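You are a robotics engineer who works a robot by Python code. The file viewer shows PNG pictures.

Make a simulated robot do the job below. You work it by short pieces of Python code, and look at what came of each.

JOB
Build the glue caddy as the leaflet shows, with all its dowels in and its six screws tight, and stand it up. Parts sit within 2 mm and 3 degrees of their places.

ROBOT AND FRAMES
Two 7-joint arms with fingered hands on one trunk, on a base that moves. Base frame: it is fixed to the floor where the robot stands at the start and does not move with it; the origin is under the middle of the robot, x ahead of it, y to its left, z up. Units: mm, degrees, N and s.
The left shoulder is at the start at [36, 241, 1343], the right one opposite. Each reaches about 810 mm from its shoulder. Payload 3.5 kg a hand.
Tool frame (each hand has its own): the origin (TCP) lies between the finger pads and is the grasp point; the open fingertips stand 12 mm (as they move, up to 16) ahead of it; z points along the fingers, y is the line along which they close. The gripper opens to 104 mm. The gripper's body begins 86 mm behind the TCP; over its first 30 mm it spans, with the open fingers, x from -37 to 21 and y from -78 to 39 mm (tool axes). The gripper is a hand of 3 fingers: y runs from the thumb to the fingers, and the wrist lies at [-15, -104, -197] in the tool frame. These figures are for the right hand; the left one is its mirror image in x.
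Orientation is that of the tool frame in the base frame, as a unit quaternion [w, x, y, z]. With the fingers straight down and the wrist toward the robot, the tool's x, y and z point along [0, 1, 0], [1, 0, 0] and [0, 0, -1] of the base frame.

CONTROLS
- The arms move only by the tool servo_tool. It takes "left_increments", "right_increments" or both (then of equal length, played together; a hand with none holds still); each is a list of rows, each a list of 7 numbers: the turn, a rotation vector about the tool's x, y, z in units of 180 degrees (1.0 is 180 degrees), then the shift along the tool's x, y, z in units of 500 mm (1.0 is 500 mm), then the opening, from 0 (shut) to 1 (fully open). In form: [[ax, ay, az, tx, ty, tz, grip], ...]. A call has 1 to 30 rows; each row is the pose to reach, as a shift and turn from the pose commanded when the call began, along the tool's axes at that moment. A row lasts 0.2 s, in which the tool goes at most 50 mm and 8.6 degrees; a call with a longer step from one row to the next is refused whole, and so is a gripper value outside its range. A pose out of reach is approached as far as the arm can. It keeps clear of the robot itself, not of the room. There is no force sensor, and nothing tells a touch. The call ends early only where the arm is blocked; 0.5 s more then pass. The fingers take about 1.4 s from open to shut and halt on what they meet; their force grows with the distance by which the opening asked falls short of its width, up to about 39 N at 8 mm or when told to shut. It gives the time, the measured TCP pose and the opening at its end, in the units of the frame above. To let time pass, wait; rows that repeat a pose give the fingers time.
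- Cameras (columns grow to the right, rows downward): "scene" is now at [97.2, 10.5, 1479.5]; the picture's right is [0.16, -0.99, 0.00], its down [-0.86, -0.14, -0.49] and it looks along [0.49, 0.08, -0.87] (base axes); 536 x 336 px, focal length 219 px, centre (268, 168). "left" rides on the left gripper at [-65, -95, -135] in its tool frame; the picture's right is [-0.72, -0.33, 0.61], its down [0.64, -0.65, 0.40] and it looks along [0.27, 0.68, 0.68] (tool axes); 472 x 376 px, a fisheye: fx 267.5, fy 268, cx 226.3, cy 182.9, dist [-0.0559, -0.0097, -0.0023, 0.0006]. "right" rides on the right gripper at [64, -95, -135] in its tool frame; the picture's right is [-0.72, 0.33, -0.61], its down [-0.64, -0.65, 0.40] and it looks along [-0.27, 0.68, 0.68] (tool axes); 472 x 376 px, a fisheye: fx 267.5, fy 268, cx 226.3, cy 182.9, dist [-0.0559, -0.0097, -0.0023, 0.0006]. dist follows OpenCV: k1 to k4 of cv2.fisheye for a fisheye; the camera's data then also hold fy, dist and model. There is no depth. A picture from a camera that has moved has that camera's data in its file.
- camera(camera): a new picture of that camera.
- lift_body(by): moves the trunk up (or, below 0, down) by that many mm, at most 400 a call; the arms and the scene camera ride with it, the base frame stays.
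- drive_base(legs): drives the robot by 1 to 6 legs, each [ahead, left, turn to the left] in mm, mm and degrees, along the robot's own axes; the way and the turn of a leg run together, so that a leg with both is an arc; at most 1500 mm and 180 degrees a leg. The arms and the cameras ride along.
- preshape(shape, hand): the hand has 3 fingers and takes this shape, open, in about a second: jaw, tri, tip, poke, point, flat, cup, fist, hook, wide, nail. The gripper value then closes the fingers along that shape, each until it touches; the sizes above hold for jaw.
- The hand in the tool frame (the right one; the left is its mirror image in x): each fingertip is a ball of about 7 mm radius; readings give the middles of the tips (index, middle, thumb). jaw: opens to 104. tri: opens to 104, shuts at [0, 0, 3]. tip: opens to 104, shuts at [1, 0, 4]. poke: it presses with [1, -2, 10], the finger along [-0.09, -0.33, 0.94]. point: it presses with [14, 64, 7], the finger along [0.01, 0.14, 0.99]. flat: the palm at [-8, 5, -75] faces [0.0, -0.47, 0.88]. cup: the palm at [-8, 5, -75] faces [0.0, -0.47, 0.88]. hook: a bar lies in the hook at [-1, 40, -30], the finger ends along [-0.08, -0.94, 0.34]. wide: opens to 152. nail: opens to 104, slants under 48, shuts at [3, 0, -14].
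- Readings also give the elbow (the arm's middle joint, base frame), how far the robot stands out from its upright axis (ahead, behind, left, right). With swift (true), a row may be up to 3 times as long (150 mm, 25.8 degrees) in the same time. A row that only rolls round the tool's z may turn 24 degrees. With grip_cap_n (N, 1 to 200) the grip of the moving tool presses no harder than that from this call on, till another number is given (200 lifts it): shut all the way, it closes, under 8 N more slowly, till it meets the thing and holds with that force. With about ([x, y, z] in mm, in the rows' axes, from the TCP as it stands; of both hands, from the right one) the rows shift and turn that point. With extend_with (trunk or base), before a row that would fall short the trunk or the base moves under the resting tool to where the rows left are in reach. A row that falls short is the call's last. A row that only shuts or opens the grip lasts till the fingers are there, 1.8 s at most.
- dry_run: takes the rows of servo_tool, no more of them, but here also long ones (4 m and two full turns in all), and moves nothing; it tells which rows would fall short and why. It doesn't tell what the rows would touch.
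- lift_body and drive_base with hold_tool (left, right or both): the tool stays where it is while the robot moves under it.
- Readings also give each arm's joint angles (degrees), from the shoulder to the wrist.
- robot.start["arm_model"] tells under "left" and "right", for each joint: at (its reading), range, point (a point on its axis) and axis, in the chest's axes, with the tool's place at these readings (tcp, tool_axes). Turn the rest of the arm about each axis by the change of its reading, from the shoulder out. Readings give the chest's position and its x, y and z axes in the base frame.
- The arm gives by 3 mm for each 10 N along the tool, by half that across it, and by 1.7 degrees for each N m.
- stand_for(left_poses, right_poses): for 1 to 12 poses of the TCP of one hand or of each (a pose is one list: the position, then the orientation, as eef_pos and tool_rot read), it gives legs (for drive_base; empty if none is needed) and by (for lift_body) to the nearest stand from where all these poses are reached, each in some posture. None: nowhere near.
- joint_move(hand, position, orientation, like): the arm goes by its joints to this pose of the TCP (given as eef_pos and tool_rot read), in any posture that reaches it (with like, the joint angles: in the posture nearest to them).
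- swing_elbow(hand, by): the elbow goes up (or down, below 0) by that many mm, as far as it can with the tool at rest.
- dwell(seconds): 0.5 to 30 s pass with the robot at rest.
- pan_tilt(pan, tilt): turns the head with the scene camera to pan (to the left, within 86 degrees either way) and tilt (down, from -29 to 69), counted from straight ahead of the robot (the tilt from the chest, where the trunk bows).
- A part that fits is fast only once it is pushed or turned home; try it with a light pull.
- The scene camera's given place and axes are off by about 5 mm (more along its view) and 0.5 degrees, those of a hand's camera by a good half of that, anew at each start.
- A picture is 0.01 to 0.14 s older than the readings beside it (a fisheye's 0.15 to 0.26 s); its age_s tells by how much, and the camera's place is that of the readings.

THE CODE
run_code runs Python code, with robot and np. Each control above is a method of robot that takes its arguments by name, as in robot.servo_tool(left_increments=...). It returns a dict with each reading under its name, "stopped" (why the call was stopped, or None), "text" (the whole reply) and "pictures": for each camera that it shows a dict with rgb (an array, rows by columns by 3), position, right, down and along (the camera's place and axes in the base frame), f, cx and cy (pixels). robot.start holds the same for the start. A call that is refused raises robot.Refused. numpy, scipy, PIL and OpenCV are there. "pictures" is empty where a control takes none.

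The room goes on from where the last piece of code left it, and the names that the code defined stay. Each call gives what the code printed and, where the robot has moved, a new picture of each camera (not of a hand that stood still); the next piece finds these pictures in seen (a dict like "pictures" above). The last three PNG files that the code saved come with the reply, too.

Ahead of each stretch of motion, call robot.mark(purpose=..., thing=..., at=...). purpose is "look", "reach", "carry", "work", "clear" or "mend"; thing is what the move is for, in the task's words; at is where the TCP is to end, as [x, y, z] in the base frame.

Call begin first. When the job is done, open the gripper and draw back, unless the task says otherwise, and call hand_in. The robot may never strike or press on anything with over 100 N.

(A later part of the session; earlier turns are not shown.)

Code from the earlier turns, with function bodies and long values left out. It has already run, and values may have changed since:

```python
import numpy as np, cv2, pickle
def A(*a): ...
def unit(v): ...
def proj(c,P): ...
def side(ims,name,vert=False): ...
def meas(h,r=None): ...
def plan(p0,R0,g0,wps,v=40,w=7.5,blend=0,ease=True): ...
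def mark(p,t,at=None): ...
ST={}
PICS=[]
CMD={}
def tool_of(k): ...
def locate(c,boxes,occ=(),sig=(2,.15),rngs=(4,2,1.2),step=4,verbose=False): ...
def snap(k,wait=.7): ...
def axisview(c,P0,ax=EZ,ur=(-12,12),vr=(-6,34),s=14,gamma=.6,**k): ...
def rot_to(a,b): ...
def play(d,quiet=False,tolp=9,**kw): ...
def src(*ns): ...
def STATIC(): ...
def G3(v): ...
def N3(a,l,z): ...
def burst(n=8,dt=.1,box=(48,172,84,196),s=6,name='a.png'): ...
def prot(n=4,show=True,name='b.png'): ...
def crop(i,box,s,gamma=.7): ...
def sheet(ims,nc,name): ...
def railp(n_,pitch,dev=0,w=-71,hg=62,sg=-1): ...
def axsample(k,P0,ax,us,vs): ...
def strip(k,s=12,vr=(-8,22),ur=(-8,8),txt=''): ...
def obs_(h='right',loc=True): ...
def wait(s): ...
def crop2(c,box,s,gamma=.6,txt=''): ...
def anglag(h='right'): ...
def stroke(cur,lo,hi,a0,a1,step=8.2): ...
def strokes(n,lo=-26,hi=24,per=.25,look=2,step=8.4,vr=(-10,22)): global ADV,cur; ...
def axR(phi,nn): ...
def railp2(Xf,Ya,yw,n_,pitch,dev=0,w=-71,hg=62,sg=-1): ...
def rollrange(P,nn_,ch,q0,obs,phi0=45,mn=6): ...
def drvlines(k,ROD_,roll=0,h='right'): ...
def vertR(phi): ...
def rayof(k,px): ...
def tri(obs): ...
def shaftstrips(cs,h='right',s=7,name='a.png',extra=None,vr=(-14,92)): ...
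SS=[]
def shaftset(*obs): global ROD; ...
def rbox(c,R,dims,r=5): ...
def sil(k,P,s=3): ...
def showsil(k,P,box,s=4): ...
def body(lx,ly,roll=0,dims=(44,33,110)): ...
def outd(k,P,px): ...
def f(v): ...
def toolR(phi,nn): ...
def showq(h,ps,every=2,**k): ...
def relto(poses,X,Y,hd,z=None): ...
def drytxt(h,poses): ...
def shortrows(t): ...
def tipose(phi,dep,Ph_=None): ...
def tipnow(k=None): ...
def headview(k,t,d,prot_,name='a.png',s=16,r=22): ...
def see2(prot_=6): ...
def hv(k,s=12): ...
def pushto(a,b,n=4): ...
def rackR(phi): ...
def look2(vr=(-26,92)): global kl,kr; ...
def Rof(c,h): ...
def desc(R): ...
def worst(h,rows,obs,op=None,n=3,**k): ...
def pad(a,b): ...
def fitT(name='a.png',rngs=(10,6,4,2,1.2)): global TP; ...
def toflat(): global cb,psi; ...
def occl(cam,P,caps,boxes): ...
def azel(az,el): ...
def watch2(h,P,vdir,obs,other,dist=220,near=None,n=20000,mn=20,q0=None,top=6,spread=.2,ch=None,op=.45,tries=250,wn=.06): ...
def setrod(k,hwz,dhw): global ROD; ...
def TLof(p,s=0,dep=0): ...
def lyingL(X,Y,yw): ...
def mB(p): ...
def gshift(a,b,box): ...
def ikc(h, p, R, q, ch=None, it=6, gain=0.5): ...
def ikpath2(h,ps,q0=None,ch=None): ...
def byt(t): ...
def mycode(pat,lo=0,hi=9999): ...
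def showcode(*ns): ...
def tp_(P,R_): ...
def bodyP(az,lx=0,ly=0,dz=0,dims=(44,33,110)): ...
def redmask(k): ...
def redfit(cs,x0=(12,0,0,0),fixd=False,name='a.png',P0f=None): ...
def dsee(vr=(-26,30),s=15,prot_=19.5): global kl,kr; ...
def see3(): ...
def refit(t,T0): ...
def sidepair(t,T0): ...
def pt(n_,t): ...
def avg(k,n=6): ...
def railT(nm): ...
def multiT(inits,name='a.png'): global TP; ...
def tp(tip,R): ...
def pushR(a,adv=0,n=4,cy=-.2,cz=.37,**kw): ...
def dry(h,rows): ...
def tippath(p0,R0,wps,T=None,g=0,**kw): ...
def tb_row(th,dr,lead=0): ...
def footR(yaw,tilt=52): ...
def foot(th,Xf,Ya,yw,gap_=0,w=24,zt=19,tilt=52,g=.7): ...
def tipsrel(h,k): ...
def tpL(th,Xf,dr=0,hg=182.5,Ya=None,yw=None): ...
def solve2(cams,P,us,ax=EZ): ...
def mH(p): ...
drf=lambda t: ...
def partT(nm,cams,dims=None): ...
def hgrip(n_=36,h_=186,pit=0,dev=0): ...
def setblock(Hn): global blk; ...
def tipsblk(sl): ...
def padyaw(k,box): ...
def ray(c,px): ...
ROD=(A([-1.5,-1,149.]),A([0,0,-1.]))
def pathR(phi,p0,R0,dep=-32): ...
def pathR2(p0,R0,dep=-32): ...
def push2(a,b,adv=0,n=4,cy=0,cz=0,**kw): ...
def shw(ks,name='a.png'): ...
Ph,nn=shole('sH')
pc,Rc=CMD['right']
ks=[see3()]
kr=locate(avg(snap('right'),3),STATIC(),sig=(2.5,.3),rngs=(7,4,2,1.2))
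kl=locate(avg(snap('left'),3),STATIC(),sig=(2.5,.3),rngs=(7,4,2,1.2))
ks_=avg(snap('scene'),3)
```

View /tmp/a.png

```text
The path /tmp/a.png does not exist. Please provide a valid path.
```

```python
sheet([crop(kr,(140,120,330,320),3,.7),crop(kl,(340,0,472,140),4,.8),crop(ks_,(190,80,270,170),7,.8)],3,'a.png')
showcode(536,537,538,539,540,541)
```

```text
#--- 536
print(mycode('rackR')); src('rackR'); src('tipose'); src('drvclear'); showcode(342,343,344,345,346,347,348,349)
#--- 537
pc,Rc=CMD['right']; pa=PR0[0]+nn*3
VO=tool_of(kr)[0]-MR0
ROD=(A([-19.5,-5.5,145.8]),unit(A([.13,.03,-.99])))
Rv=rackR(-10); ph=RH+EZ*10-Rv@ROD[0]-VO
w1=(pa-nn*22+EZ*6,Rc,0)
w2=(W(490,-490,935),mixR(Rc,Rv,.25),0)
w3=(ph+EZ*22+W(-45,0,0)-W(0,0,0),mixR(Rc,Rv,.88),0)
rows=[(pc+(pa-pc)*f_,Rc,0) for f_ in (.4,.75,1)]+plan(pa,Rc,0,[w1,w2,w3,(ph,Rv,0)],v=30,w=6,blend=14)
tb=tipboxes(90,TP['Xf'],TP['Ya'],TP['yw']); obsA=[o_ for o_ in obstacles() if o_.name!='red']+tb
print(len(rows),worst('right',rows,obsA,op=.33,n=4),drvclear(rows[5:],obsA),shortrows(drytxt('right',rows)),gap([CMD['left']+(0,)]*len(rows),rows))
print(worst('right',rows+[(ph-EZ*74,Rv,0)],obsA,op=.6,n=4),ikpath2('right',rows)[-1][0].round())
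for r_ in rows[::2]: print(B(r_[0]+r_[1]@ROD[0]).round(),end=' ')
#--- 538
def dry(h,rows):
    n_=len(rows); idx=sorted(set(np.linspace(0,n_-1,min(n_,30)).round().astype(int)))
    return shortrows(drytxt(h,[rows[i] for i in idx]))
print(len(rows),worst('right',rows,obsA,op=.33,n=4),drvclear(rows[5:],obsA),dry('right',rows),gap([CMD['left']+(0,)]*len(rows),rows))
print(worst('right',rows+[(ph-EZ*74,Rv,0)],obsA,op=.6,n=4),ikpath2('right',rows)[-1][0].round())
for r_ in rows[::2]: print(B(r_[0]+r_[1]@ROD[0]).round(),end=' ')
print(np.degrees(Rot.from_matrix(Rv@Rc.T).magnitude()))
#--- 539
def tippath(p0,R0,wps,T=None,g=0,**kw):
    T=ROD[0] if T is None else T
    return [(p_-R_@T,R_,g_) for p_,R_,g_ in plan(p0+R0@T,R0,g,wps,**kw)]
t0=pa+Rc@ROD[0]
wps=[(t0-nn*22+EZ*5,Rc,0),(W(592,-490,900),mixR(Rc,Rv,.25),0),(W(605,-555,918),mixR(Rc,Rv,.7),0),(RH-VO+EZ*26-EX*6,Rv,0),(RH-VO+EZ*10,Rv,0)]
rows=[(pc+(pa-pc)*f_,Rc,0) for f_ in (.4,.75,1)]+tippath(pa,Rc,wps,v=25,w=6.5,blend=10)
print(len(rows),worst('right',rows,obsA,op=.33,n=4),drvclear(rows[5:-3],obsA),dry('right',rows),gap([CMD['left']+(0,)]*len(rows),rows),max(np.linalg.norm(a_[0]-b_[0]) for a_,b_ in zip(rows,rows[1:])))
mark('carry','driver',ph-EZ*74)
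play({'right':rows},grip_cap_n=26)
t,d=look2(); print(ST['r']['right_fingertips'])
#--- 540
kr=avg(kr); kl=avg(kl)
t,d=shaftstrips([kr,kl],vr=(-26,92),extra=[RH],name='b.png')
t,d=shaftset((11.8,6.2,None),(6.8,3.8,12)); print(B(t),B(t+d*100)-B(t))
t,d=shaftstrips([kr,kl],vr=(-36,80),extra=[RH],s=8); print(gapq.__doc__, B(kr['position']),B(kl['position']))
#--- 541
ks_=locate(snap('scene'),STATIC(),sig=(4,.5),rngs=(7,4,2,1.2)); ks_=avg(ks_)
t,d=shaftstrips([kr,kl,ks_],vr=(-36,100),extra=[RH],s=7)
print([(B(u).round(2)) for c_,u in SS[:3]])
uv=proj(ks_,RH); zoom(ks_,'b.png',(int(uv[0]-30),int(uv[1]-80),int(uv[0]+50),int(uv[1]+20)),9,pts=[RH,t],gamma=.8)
at 1196 s; pictures: a.png
```

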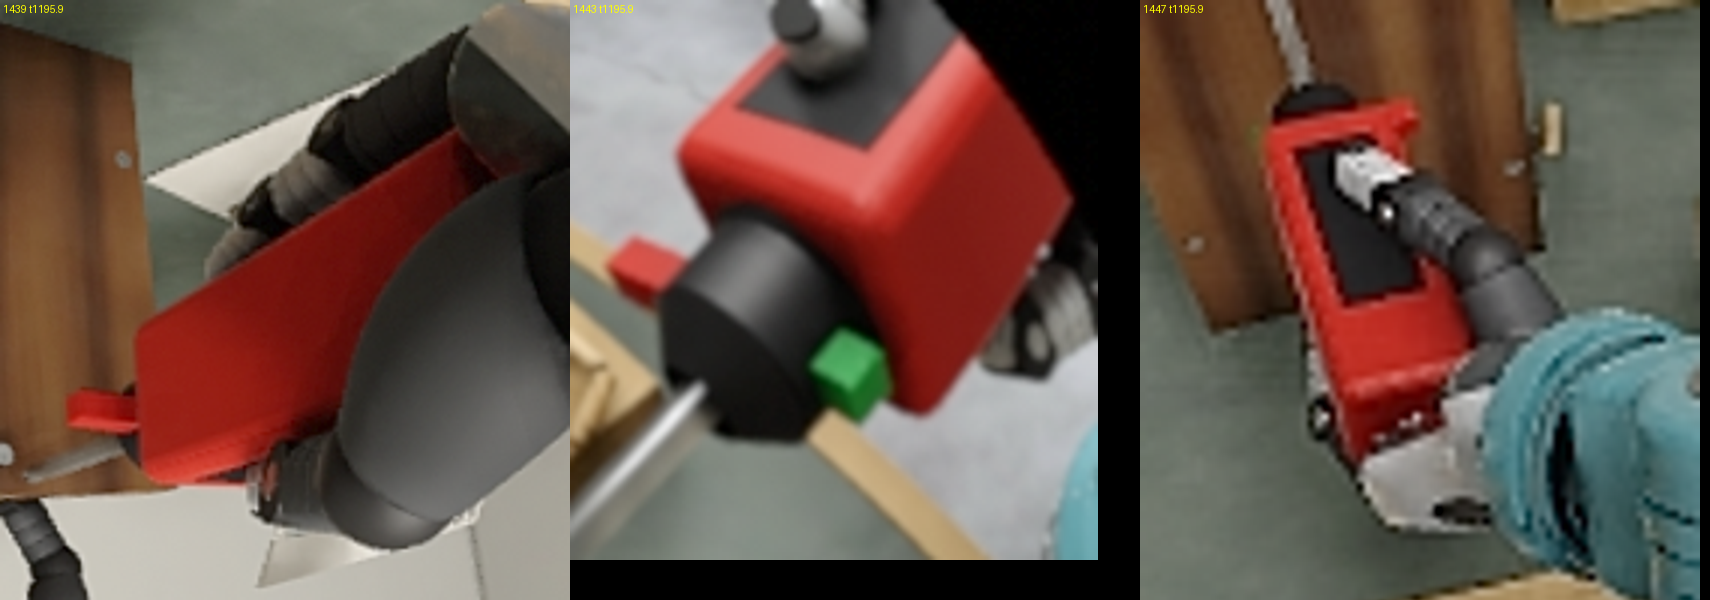

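```python
ks_=locate(ks_,STATIC(),sig=(4,.5),rngs=(7,4,2,1.2))
ROD=(ROD[0]+A([-11,0,0]),unit(ROD[1]+A([.075,0,0])))
t,d=shaftstrips([kr,kl,ks_],vr=(-16,84),extra=[Ph,Ph-nn*5],s=10); print(G3(t-Ph),G3(-d*100),[(G3(u),G3(c_['position']-t)) for c_,u in SS[:3]])
```

```text
[0.76 6.66 6.1 ] [99.73  5.71  4.59] [(array([-0.06,  0.35,  0.94]), array([-270.93, -132.6 ,   30.92])), (array([-0.02,  0.8 , -0.6 ]), array([-45.1 ,  83.85, 114.5 ])), (array([-0.06,  1.  , -0.05]), array([-493.64,  -10.59,  368.08]))]
at 1196 s; pictures: a.png
```

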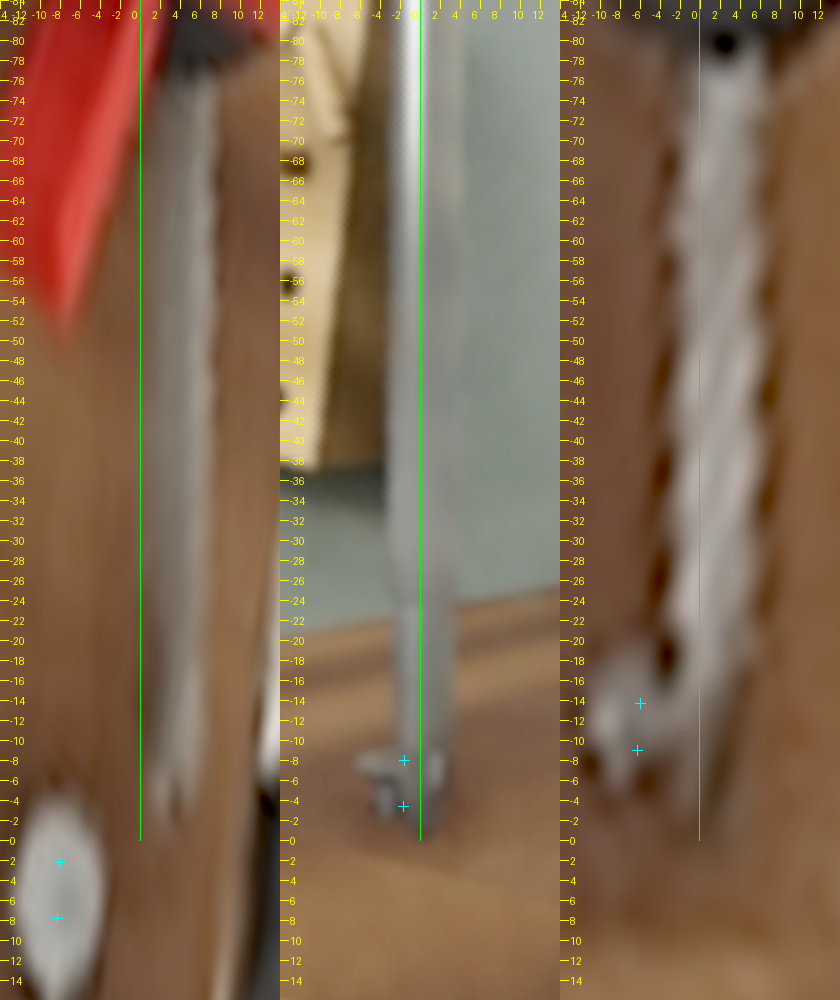

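```python
t,d=shaftset((3.0,4.0,None),(.3,1.0,.0),(1.0,2.7,None)); print(G3(t-Ph),G3(-d*100))
p,R=tool_of(kr)
pc,Rc=CMD['right']; Q=rot_to(-d,nn); Rn=Q@Rc
tgt_=t+N3(-9.5,-9.3,-8.0)
pn=pc+(tgt_-Q@(t-p))-p
rowsR=plan(pc,Rc,0,[(pc+d*7,Rc,0),(pn,Rn,0)],v=6,w=1.8,blend=2); print(G3(pn-pc),len(rowsR),dry('right',rowsR+[(pn+nn*35,Rn,0)]))
mark('mend','screw',pn)
play({'right':rowsR})
t,d=dsee(prot_=5.)
uv=proj(kr,Ph-nn*6); crop(kr,(int(uv[0]-14),int(uv[1]-20),int(uv[0]+34),int(uv[1]+12)),20,.8).save('b.png')
```

```text
ROD [-13.8  -6.6 145.5] [-0.    0.06 -1.  ]
[-0.1   8.17  8.41] [99.85  3.79  3.84]
[-10.46  -3.8   -2.43] 5 ok
right bench [ 305.92 -444.    988.8 ] off [-2.42  1.65  1.34] ang [ 0.06  0.26 -0.05] open 26.9 q [70.3, 16.6, -94.7, 120.6, 9.0, -67.1, -65.9] elbow [  96. -790. 1095.]
t 1197.2 robot bench [-145.74 -425.59] head 3.6 chest z 1229.0 stopped None
tip [-9.54  0.57  1.75] [100.     0.45   0.44] lag [-2.32  1.79  1.34] [[5.5, 17.9, 2.9], [-10.1, 26.7, 4.0], [-23.8, -22.2, -1.9]]
at 1197 s; pictures: scene, right, a.png, b.png
```

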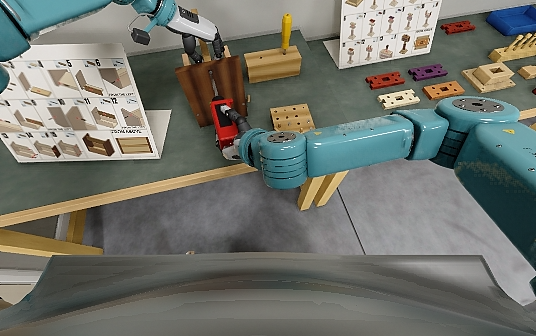

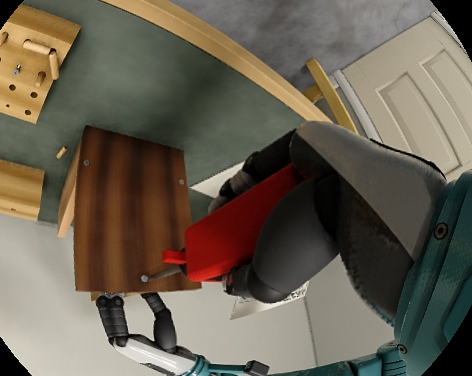

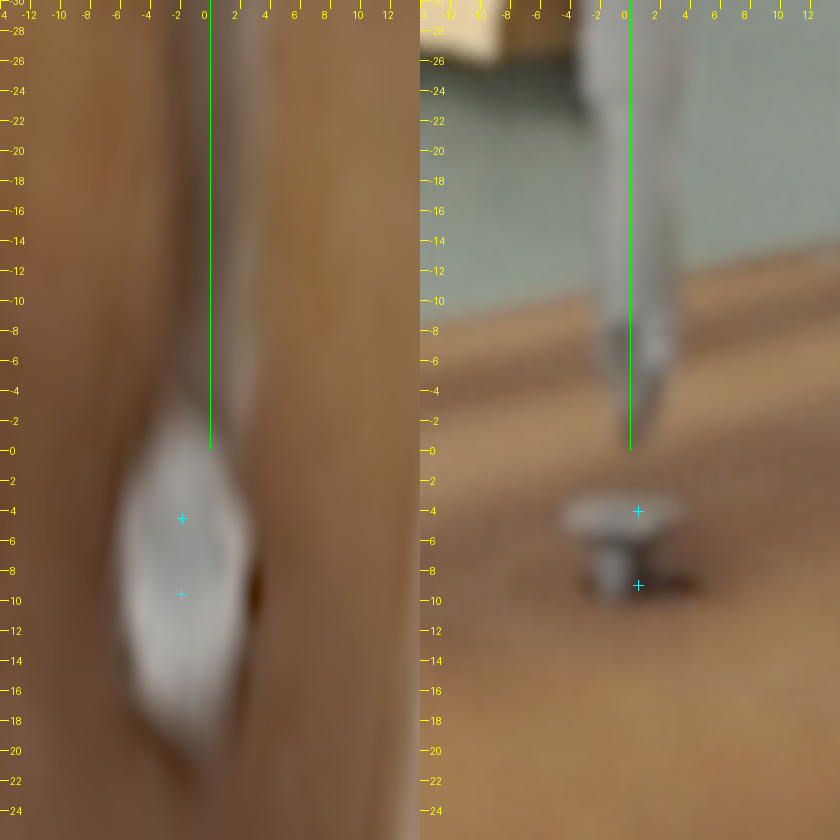

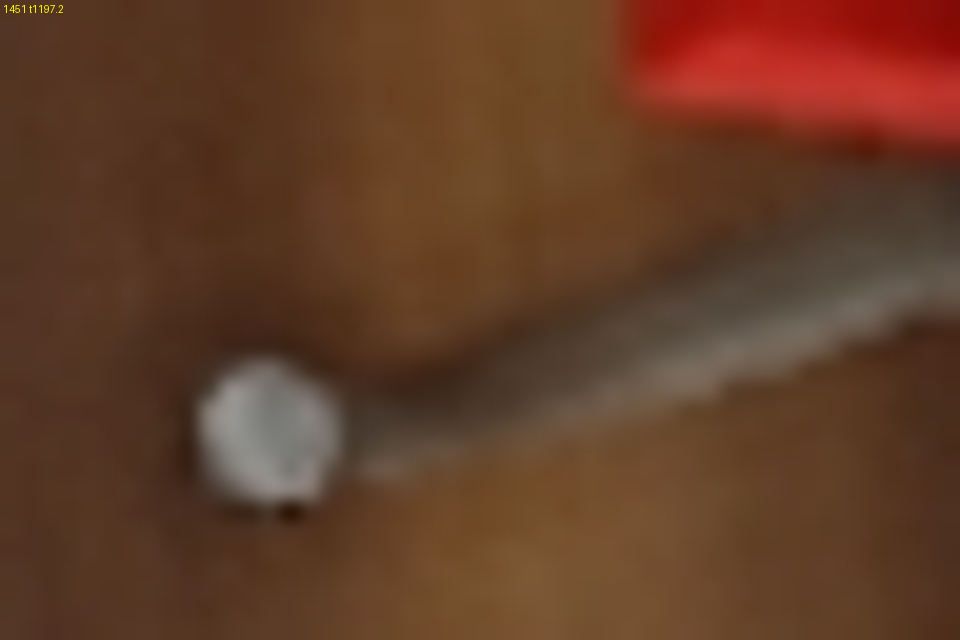

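```python
pc,Rc=CMD['right']
mark('work','screw',pc+nn*10)
play({'right':[(pc+N3(1.,-1.0,-.5),Rc,0),(pc+N3(2.0,-.9,-.4),Rc,0)]},quiet=True)
t,d=dsee(prot_=5.)
uv=proj(kr,Ph-nn*6); crop(kr,(int(uv[0]-14),int(uv[1]-20),int(uv[0]+34),int(uv[1]+12)),20,.8).save('b.png')
```

```text
tip [-10.38  -2.54  -0.34] [100.    -0.18   0.05] lag [-1.55 -0.71  0.64] [[5.5, 17.9, 2.9], [-10.1, 26.7, 4.0], [-23.8, -22.2, -1.9]]
at 1198 s; pictures: scene, a.png, b.png
```

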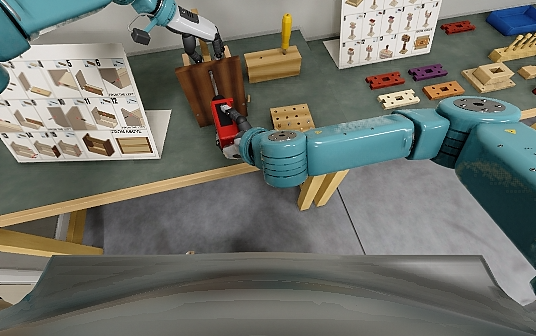

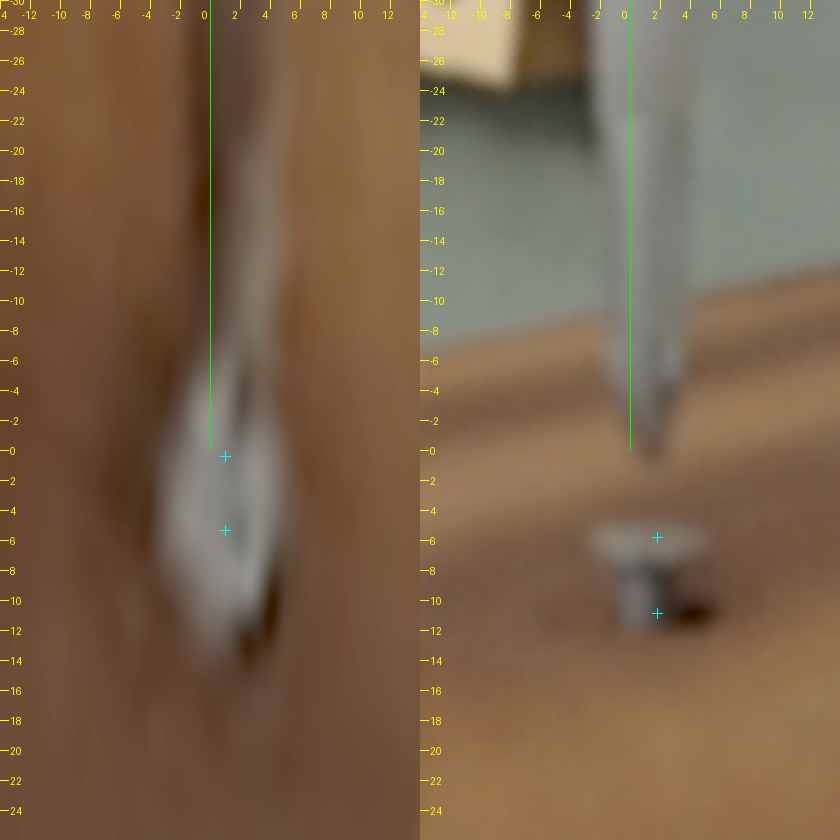

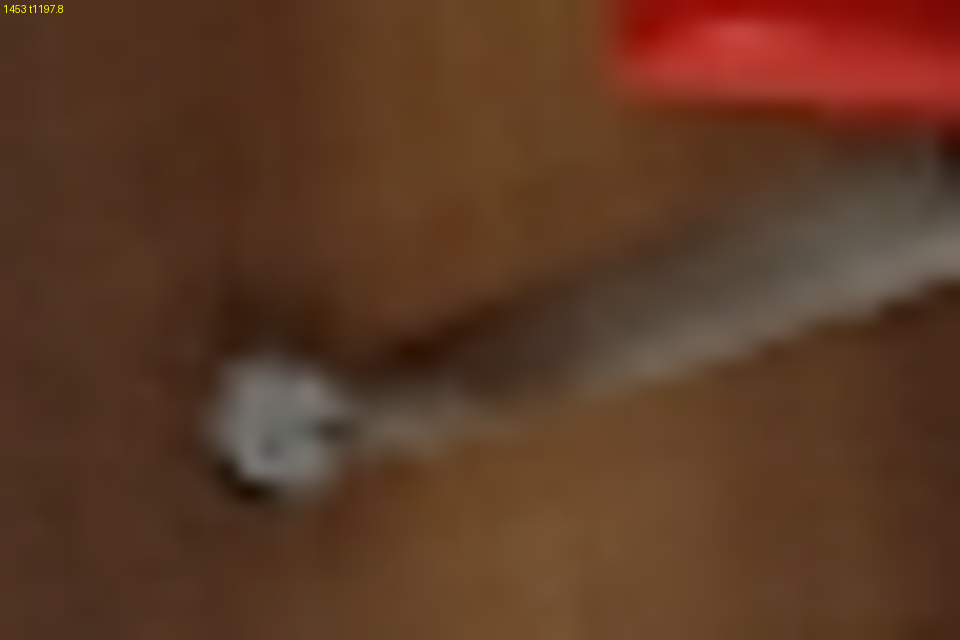

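```python
pc,Rc=CMD['right']
play({'right':[(pc+N3(2.5,-.3,-.4),Rc,0),(pc+N3(5.,-.4,-.5),Rc,0),(pc+N3(7.,-.4,-.5),Rc,0)]},quiet=True)
t,d=dsee(prot_=5.)
uv=proj(kr,Ph-nn*6); crop(kr,(int(uv[0]-14),int(uv[1]-20),int(uv[0]+34),int(uv[1]+12)),20,.8).save('b.png')
```

```text
tip [-3.83 -3.32 -1.28] [100.    -0.29   0.18] lag [-2.54  0.29  0.14] [[5.9, 17.3, 1.9], [-10.1, 26.7, 4.0], [-25.7, -22.5, -2.6]]
at 1199 s; pictures: scene, right, a.png, b.png
```

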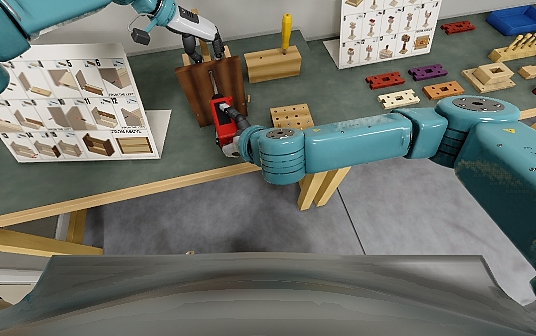

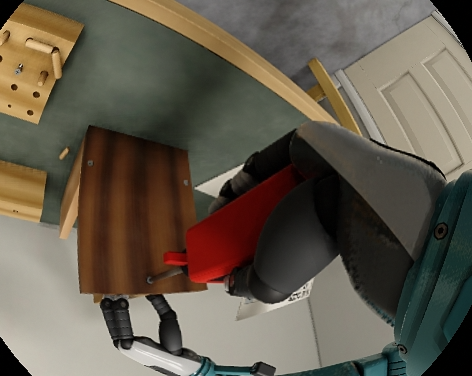

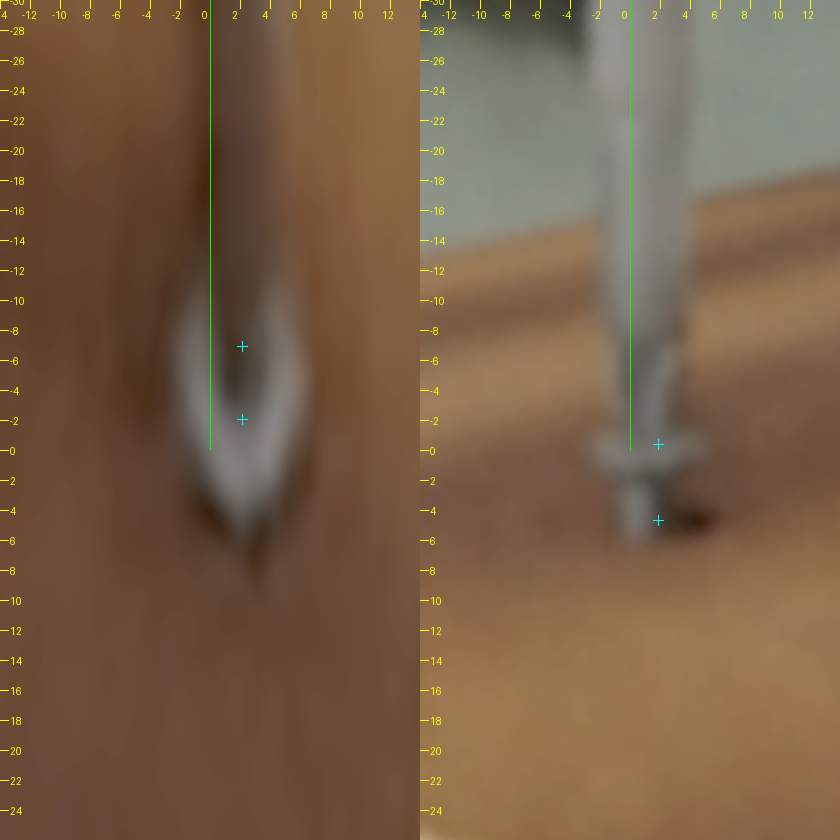

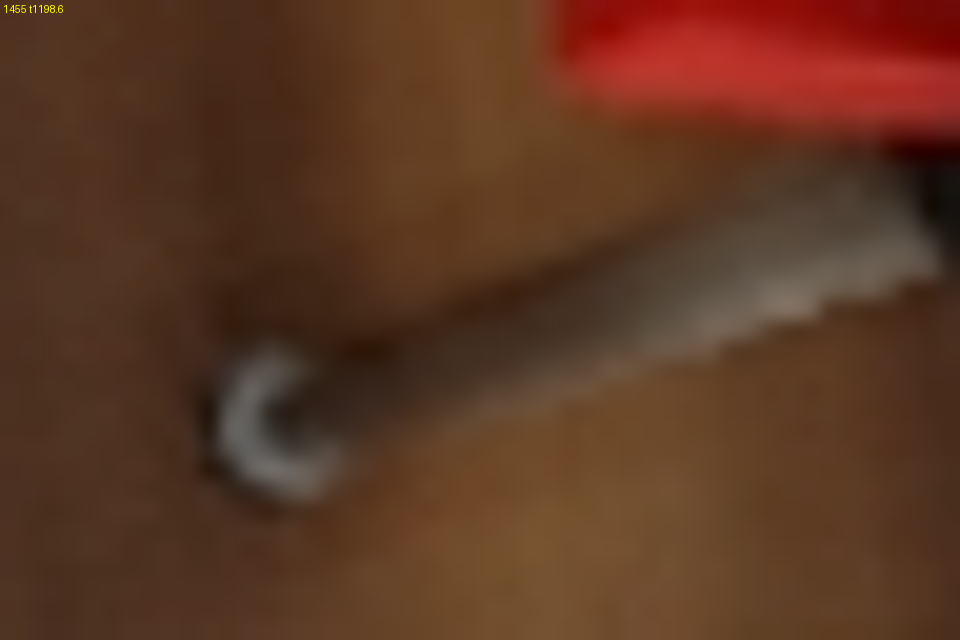

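```python
pc,Rc=CMD['right']; PR0=(pc,Rc); PL0=CMD['left']; ML0=meas('left')[0]; MR0=meas('right')[0]
push2(19,6,adv=7,n=5,cy=-.25,cz=.25); ks=[see3()]
wait(.8); ks.append(see3())
shw(ks); print(ST['r']['right_fingertips'],ST['r']['left_fingertips'])
```

```text
1200.1 left moved 3.6 R adv 7.8 lag [-13.76   2.37  -2.16] ang [-0.78  0.75  1.  ] Llag [9.39 1.68 0.3 ] 27.6 Ltips y [10.8, 11.9, -15.0]
1200.9 left moved 3.6 R adv 7.8 lag [-13.72   2.46  -2.26] ang [-0.99  0.79  1.38] Llag [9.38 2.22 0.1 ] 27.4 Ltips y [10.8, 11.9, -15.0]
[[2.7, 15.5, 2.6], [-8.8, 25.7, 4.6], [-28.4, -22.1, -3.4]] [[-5.9, 10.8, 3.8], [15.2, 11.9, 4.5], [6.7, -15.0, 1.8]]
at 1201 s; pictures: scene, right, a.png
```

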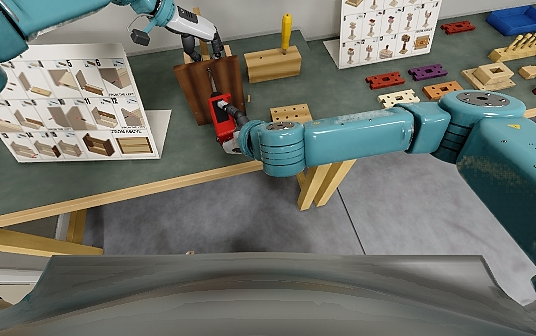

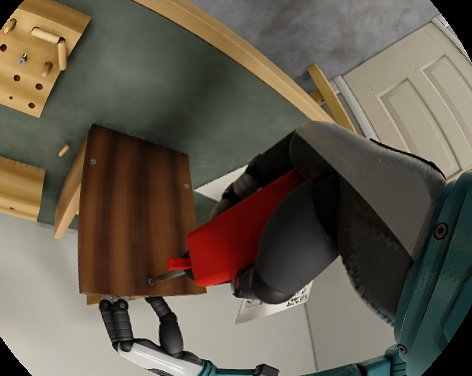

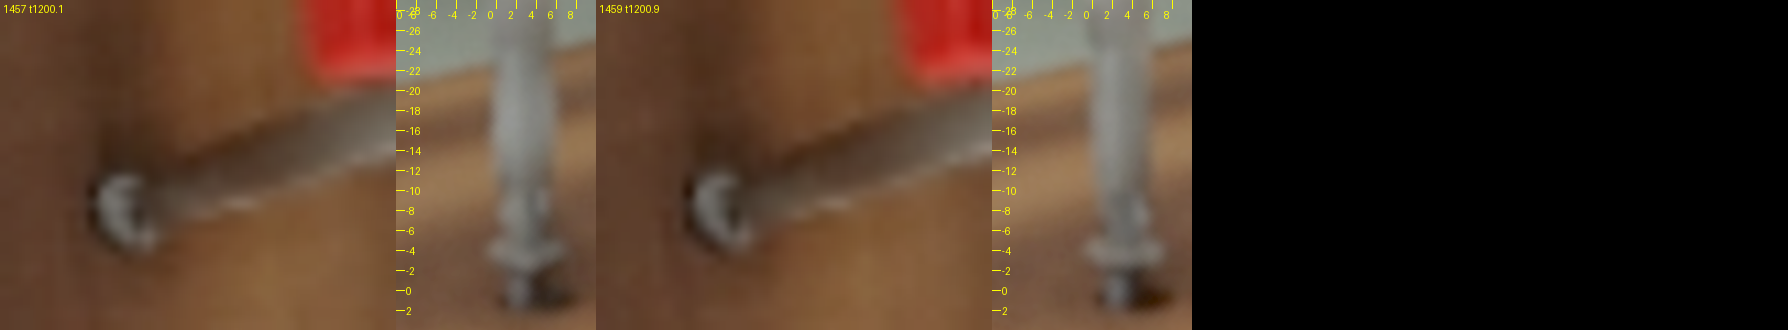

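```python
k3=see3()
ims=[]
for k_,kl_ in ks+[k3]:
    ims.append(axisview(kl_,Ph,-nn,ur=(-4,10),vr=(-4,34),s=22)[0])
side(ims,'a.png')
print([k_[1].keys() for k_ in ks][:1])
print(len(PICS)); 
for i in sorted(PICS)[-75:] if isinstance(PICS,dict) else range(len(PICS)-75,len(PICS)):
    c_=PICS[i]
    if c_['name']=='left': print(i,round(c_.get('t',0),1),end='; ')
```

```text
1200.9 left moved 3.6 R adv 7.8 lag [-13.72   2.46  -2.26] ang [-0.99  0.79  1.38] Llag [9.38 2.22 0.1 ] 27.4 Ltips y [10.8, 11.9, -15.0]
[dict_keys(['position', 'right', 'down', 'along', 'f', 'cx', 'cy', 'fy', 'dist', 'model', 'age_s', 'rgb', 'name', 't', 'left_eef_pos', 'left_tool_rot', 'right_eef_pos', 'right_tool_rot', 'left_opening', 'right_opening', 'left_fingertips', 'right_fingertips', 'robot x, y, heading', 'head pan, tilt', 'chest position', 'chest axes', 'id', '_R0', '_p0', 'masks'])]
1463
1389 1187.0; 1391 1188.7; 1393 1188.7; 1396 1189.9; 1398 1190.7; 1400 1190.7; 1403 1190.7; 1408 1190.7; 1409 1190.7; 1410 1190.7; 1415 1190.7; 1418 1192.4; 1420 1192.4; 1423 1192.4; 1427 1192.4; 1428 1192.4; 1429 1192.4; 1434 1193.7; 1436 1194.7; 1438 1195.9; 1443 1195.9; 1444 1195.9; 1445 1195.9; 1446 1195.9; 1452 1197.2; 1454 1197.8; 1456 1198.6; 1458 1200.1; 1460 1200.9; 1462 1200.9;
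at 1201 s; pictures: a.png
```

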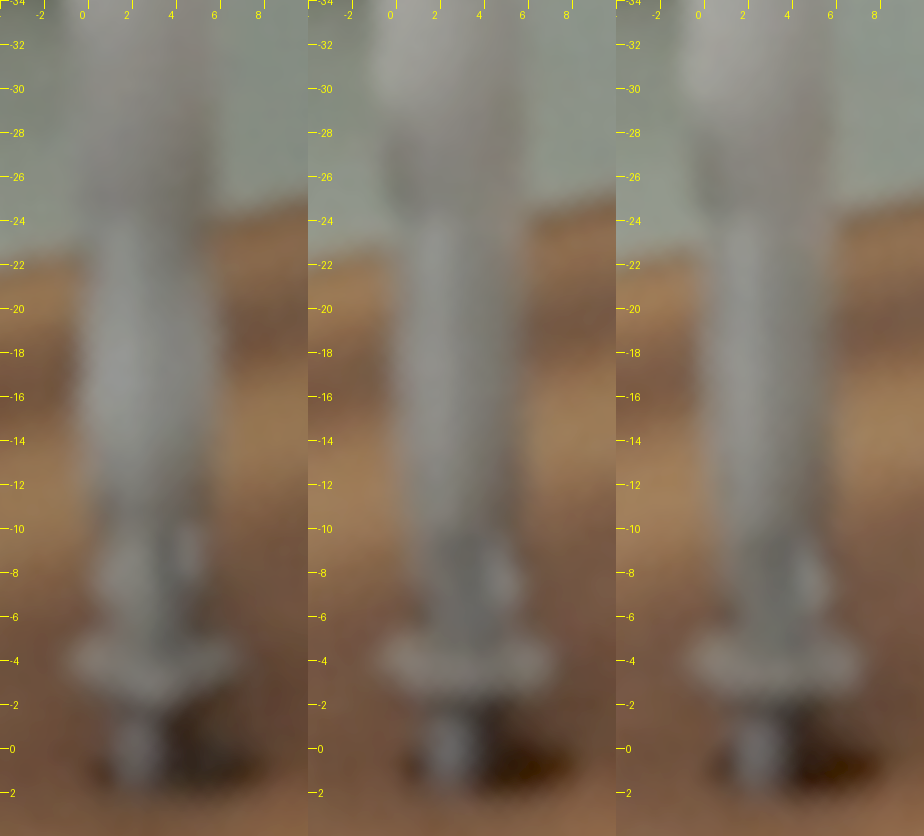

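```python
from scipy.spatial.transform import Rotation as Rot
def q2R(q): return Rot.from_quat([q[1],q[2],q[3],q[0]]).as_matrix()
last=None; ref=None; out=[]
it=PICS.items() if isinstance(PICS,dict) else enumerate(PICS)
for i,c_ in it:
    if c_['name']!='right' or 'right_tool_rot' not in c_: continue
    R_=q2R(c_['right_tool_rot'])
    if abs(R_[2,2])<.35 and 20<c_['right_opening']<40 and c_['t']!=last:
        if last is None or c_['t']-last>12: ref=(A(c_['right_eef_pos']),R_); out.append('---')
        last=c_['t']; rv=np.degrees(Rot.from_matrix(ref[1].T@R_).as_rotvec()); dp=ref[1].T@(A(c_['right_eef_pos'])-ref[0]); ft=A(c_['right_fingertips'])
        out.append(f"{i} {c_['t']:.1f} dp{dp.round(1).tolist()} r{rv.round(1).tolist()} ix{ft[0,:2].tolist()} th{ft[2,0]}")
print('\n'.join(out)); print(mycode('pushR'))
```

```text
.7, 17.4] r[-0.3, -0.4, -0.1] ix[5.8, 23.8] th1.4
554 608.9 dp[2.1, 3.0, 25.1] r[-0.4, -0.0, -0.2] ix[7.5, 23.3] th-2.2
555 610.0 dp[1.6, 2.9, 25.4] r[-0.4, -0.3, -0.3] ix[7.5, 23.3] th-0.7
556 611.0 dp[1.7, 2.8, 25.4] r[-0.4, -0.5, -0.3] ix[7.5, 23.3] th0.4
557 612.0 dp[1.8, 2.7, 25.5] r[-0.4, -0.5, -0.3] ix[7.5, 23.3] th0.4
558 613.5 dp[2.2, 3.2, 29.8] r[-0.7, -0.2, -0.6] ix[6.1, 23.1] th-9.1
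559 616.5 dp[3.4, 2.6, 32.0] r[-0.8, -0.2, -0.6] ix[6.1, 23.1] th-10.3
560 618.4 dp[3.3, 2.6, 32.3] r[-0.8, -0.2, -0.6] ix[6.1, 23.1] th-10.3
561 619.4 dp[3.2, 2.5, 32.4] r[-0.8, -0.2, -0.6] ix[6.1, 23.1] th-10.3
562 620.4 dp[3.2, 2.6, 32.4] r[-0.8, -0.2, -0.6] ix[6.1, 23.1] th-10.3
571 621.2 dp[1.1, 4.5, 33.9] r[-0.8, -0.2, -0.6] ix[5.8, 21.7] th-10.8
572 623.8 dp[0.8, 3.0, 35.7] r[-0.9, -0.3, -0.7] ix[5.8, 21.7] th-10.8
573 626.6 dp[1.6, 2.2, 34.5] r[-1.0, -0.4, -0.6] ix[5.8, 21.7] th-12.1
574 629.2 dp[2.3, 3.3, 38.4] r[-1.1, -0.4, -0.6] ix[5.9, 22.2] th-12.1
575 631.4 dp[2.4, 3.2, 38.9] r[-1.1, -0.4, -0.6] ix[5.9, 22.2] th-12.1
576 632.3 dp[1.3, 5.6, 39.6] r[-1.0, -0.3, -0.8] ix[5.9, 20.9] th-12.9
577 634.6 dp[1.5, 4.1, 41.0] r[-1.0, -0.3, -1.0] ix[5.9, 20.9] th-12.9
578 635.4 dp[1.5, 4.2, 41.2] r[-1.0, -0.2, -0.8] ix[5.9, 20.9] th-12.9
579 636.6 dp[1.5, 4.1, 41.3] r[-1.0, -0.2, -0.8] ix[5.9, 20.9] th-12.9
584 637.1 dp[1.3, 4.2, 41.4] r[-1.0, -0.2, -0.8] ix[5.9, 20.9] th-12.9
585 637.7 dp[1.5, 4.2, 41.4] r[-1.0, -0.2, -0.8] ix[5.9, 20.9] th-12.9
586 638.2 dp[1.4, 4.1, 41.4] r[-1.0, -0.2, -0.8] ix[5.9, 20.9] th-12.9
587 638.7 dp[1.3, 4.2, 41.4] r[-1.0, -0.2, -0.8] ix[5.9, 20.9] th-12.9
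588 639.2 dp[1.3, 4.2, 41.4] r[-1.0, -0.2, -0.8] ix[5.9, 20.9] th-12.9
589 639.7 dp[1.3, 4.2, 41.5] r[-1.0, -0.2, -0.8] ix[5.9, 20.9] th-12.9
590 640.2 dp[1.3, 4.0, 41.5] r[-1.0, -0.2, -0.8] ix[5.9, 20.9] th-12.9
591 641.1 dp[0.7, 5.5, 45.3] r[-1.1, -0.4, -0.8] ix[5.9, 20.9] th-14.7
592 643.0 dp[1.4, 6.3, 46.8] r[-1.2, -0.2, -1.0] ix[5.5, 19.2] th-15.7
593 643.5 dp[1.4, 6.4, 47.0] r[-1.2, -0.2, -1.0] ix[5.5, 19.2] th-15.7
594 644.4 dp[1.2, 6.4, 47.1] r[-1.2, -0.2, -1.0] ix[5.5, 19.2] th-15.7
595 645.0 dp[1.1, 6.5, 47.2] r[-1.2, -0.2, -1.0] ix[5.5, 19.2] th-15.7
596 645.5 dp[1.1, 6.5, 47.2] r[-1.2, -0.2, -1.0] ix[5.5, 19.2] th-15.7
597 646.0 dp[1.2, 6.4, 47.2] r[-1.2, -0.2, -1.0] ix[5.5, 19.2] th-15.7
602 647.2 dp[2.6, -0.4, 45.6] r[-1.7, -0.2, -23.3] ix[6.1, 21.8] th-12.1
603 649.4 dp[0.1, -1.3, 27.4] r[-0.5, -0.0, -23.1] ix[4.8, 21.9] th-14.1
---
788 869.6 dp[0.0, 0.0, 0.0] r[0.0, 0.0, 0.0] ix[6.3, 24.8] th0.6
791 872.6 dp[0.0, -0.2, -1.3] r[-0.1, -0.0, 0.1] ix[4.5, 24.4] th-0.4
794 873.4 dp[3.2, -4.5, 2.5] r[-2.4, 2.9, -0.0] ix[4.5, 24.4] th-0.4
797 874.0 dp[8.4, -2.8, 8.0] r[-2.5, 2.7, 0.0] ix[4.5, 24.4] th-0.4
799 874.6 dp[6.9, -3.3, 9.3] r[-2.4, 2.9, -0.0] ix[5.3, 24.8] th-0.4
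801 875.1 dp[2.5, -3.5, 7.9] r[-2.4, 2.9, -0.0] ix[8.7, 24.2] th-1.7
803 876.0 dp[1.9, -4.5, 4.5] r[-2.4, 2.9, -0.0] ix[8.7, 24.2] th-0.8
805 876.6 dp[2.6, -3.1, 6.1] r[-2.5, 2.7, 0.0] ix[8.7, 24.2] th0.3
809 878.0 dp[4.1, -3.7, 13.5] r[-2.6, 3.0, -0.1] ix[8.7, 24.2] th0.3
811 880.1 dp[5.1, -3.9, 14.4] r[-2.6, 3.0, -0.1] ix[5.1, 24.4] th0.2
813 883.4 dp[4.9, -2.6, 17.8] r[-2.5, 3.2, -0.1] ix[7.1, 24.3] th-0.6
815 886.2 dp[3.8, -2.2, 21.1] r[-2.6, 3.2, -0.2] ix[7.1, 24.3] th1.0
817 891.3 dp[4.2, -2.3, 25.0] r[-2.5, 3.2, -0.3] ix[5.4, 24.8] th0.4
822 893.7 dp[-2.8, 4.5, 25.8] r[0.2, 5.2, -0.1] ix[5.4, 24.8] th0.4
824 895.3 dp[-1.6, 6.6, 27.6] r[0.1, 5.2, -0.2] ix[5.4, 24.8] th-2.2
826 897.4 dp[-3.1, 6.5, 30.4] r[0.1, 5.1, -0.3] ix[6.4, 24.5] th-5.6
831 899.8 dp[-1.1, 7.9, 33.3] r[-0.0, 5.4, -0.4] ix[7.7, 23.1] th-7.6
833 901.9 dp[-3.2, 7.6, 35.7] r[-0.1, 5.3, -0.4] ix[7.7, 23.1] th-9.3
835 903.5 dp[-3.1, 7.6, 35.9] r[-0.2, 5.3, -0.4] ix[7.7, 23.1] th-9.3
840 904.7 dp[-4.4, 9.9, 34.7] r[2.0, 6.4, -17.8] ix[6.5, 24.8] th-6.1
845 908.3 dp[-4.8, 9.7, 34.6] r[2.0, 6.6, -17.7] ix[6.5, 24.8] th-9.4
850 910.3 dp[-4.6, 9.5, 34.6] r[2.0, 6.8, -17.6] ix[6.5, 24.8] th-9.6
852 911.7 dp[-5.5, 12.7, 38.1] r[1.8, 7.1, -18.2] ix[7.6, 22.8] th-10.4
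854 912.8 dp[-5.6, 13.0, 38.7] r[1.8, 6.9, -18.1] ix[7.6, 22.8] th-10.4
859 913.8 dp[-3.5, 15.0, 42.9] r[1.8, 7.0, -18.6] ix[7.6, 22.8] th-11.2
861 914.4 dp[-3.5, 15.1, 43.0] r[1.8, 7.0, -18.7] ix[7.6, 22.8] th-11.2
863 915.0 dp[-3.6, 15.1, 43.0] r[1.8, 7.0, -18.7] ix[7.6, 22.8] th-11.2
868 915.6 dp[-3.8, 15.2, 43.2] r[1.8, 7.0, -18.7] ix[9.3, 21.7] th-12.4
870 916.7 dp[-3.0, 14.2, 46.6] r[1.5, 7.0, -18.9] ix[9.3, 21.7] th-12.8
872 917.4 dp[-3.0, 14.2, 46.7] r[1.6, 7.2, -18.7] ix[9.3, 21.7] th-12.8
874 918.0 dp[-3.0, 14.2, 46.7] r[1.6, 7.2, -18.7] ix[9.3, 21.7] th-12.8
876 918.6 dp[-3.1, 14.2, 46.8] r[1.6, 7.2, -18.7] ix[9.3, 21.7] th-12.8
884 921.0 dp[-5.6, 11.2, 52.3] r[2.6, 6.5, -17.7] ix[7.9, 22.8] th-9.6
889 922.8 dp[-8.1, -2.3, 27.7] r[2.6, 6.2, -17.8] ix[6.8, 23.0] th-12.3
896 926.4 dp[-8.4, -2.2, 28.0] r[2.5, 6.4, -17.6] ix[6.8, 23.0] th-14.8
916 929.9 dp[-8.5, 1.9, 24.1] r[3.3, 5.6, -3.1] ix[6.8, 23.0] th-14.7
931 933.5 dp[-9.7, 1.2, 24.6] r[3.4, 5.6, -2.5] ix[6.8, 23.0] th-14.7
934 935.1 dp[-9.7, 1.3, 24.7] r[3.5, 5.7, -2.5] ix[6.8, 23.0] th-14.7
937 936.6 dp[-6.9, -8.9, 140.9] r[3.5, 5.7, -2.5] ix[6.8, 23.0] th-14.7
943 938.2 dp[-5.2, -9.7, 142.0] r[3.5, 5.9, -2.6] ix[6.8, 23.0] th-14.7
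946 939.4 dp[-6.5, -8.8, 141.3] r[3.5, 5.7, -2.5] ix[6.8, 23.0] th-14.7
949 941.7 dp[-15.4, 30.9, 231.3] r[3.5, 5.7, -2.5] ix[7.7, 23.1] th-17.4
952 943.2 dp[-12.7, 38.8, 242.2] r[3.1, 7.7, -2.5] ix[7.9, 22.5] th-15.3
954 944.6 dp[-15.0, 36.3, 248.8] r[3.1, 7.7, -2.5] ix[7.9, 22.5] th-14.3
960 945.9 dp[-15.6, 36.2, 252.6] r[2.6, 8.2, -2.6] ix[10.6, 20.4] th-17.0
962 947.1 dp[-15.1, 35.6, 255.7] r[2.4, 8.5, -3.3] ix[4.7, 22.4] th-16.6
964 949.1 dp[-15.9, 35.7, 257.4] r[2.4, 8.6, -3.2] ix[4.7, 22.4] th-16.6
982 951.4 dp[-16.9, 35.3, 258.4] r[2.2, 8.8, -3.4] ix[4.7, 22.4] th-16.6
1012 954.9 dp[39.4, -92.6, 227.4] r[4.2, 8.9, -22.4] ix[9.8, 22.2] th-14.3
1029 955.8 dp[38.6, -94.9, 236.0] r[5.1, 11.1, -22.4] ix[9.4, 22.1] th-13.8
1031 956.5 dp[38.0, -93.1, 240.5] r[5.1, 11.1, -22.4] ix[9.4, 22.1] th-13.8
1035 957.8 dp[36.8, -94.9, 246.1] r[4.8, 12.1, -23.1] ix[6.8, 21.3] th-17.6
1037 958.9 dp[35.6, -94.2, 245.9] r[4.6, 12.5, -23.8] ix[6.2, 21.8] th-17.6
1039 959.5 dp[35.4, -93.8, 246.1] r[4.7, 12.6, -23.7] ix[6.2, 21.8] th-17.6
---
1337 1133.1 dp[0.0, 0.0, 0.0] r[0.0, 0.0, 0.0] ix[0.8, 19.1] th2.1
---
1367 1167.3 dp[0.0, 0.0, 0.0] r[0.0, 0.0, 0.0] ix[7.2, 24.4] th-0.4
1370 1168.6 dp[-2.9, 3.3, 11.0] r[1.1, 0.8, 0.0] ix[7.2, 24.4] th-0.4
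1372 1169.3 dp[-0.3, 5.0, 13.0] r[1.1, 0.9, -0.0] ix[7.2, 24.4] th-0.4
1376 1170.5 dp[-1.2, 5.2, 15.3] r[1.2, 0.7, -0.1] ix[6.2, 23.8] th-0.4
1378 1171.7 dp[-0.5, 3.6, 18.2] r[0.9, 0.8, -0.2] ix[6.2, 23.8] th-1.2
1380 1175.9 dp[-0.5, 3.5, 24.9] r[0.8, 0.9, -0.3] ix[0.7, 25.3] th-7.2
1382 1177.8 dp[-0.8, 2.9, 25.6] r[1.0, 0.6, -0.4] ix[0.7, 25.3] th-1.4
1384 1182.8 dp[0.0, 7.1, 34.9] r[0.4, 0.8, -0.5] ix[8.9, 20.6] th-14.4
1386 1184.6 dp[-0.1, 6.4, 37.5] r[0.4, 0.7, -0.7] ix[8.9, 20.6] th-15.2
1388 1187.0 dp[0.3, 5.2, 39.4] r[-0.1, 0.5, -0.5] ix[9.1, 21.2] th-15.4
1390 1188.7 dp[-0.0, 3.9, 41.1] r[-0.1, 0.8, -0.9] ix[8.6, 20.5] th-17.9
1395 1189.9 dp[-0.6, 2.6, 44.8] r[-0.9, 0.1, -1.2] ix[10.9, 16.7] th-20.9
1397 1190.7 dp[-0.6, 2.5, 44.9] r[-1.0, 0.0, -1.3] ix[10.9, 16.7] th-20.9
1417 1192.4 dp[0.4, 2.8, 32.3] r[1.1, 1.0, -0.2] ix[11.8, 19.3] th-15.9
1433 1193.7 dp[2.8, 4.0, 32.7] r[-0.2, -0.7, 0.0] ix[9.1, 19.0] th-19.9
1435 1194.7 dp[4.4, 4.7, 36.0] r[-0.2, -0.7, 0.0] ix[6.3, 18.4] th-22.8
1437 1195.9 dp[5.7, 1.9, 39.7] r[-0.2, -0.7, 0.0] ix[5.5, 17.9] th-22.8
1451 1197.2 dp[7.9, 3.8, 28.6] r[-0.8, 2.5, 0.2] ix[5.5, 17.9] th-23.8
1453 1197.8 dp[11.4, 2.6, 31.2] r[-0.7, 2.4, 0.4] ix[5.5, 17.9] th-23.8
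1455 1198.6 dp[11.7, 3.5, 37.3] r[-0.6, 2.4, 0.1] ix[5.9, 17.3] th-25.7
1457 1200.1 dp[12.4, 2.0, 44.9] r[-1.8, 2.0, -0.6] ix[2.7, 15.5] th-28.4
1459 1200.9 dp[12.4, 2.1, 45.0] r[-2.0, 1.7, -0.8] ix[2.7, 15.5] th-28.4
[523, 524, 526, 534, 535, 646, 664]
at 1201 s; pictures: none, as the robot has not moved
```

```python
push2(26,9.5,adv=8,n=3,cy=-.2,cz=.25); ks=[see3()]
wait(.7); ks.append(see3())
shw(ks); print(ST['r']['right_fingertips'],ST['r']['left_fingertips'])
```

```text
1201.8 left moved 5.6 R adv 10.9 lag [-17.69   4.58  -4.06] ang [-1.19  0.83  1.75] Llag [14.83  2.87 -0.1 ] 27.6 Ltips y [9.6, 12.0, -14.8]
1202.9 left moved 3.8 R adv 11.4 lag [-17.18   6.21  -2.86] ang [-0.73  0.94  2.1 ] Llag [13.    2.82  0.8 ] 27.9 Ltips y [9.6, 12.0, -15.6]
[[3.0, 17.0, 2.0], [-9.1, 26.0, 4.5], [-28.4, -21.3, -2.6]] [[-4.2, 9.6, 2.8], [14.3, 12.0, 5.3], [9.9, -15.6, 0.7]]
at 1203 s; pictures: scene, right, a.png
```

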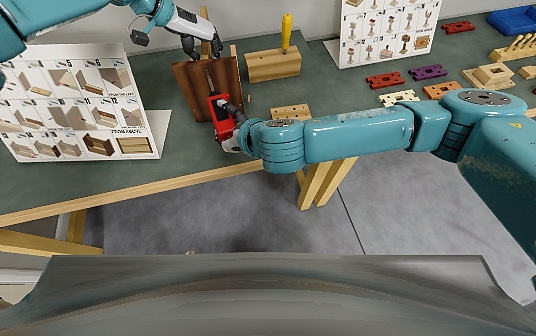

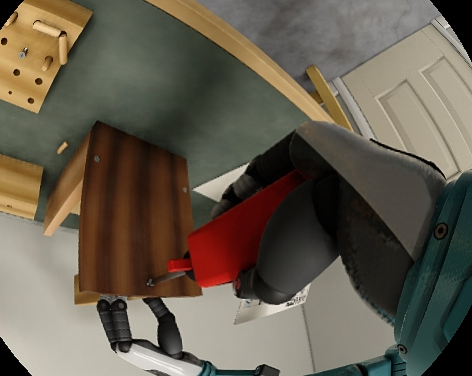

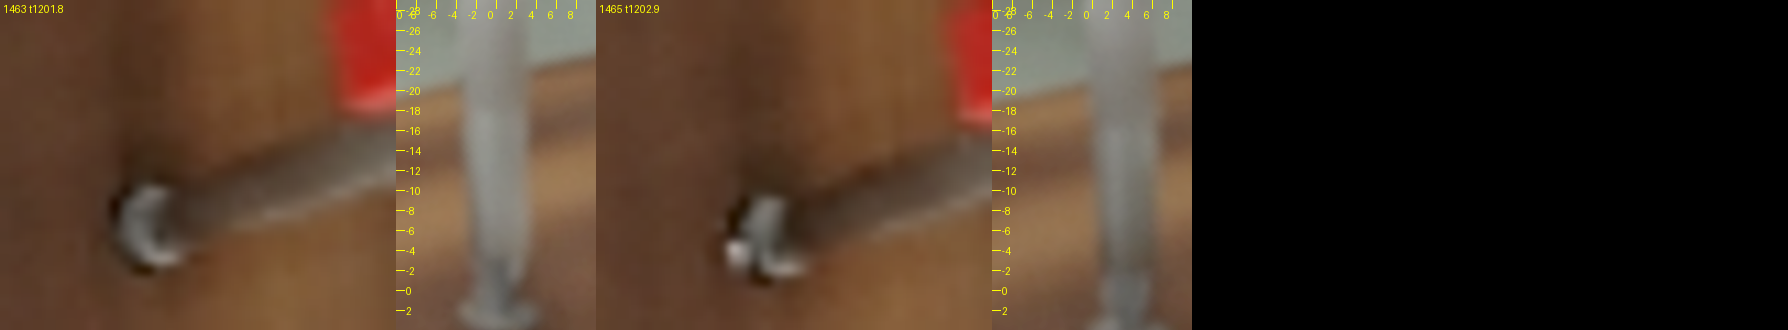

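```python
k_,kl_=see3()
sc=snap('scene')
sheet([crop(kl_,(0,0,472,376),2,.8),crop(kl_,(235,165,305,235),10,.8),crop(sc,(160,20,270,170),5,.8),crop(k_,(130,262,175,300),14,.8)],2,'a.png')
```

```text
1202.9 left moved 3.8 R adv 11.4 lag [-17.18   6.21  -2.86] ang [-0.73  0.94  2.1 ] Llag [13.    2.82  0.8 ] 27.9 Ltips y [9.6, 12.0, -15.6]
at 1203 s; pictures: a.png
```

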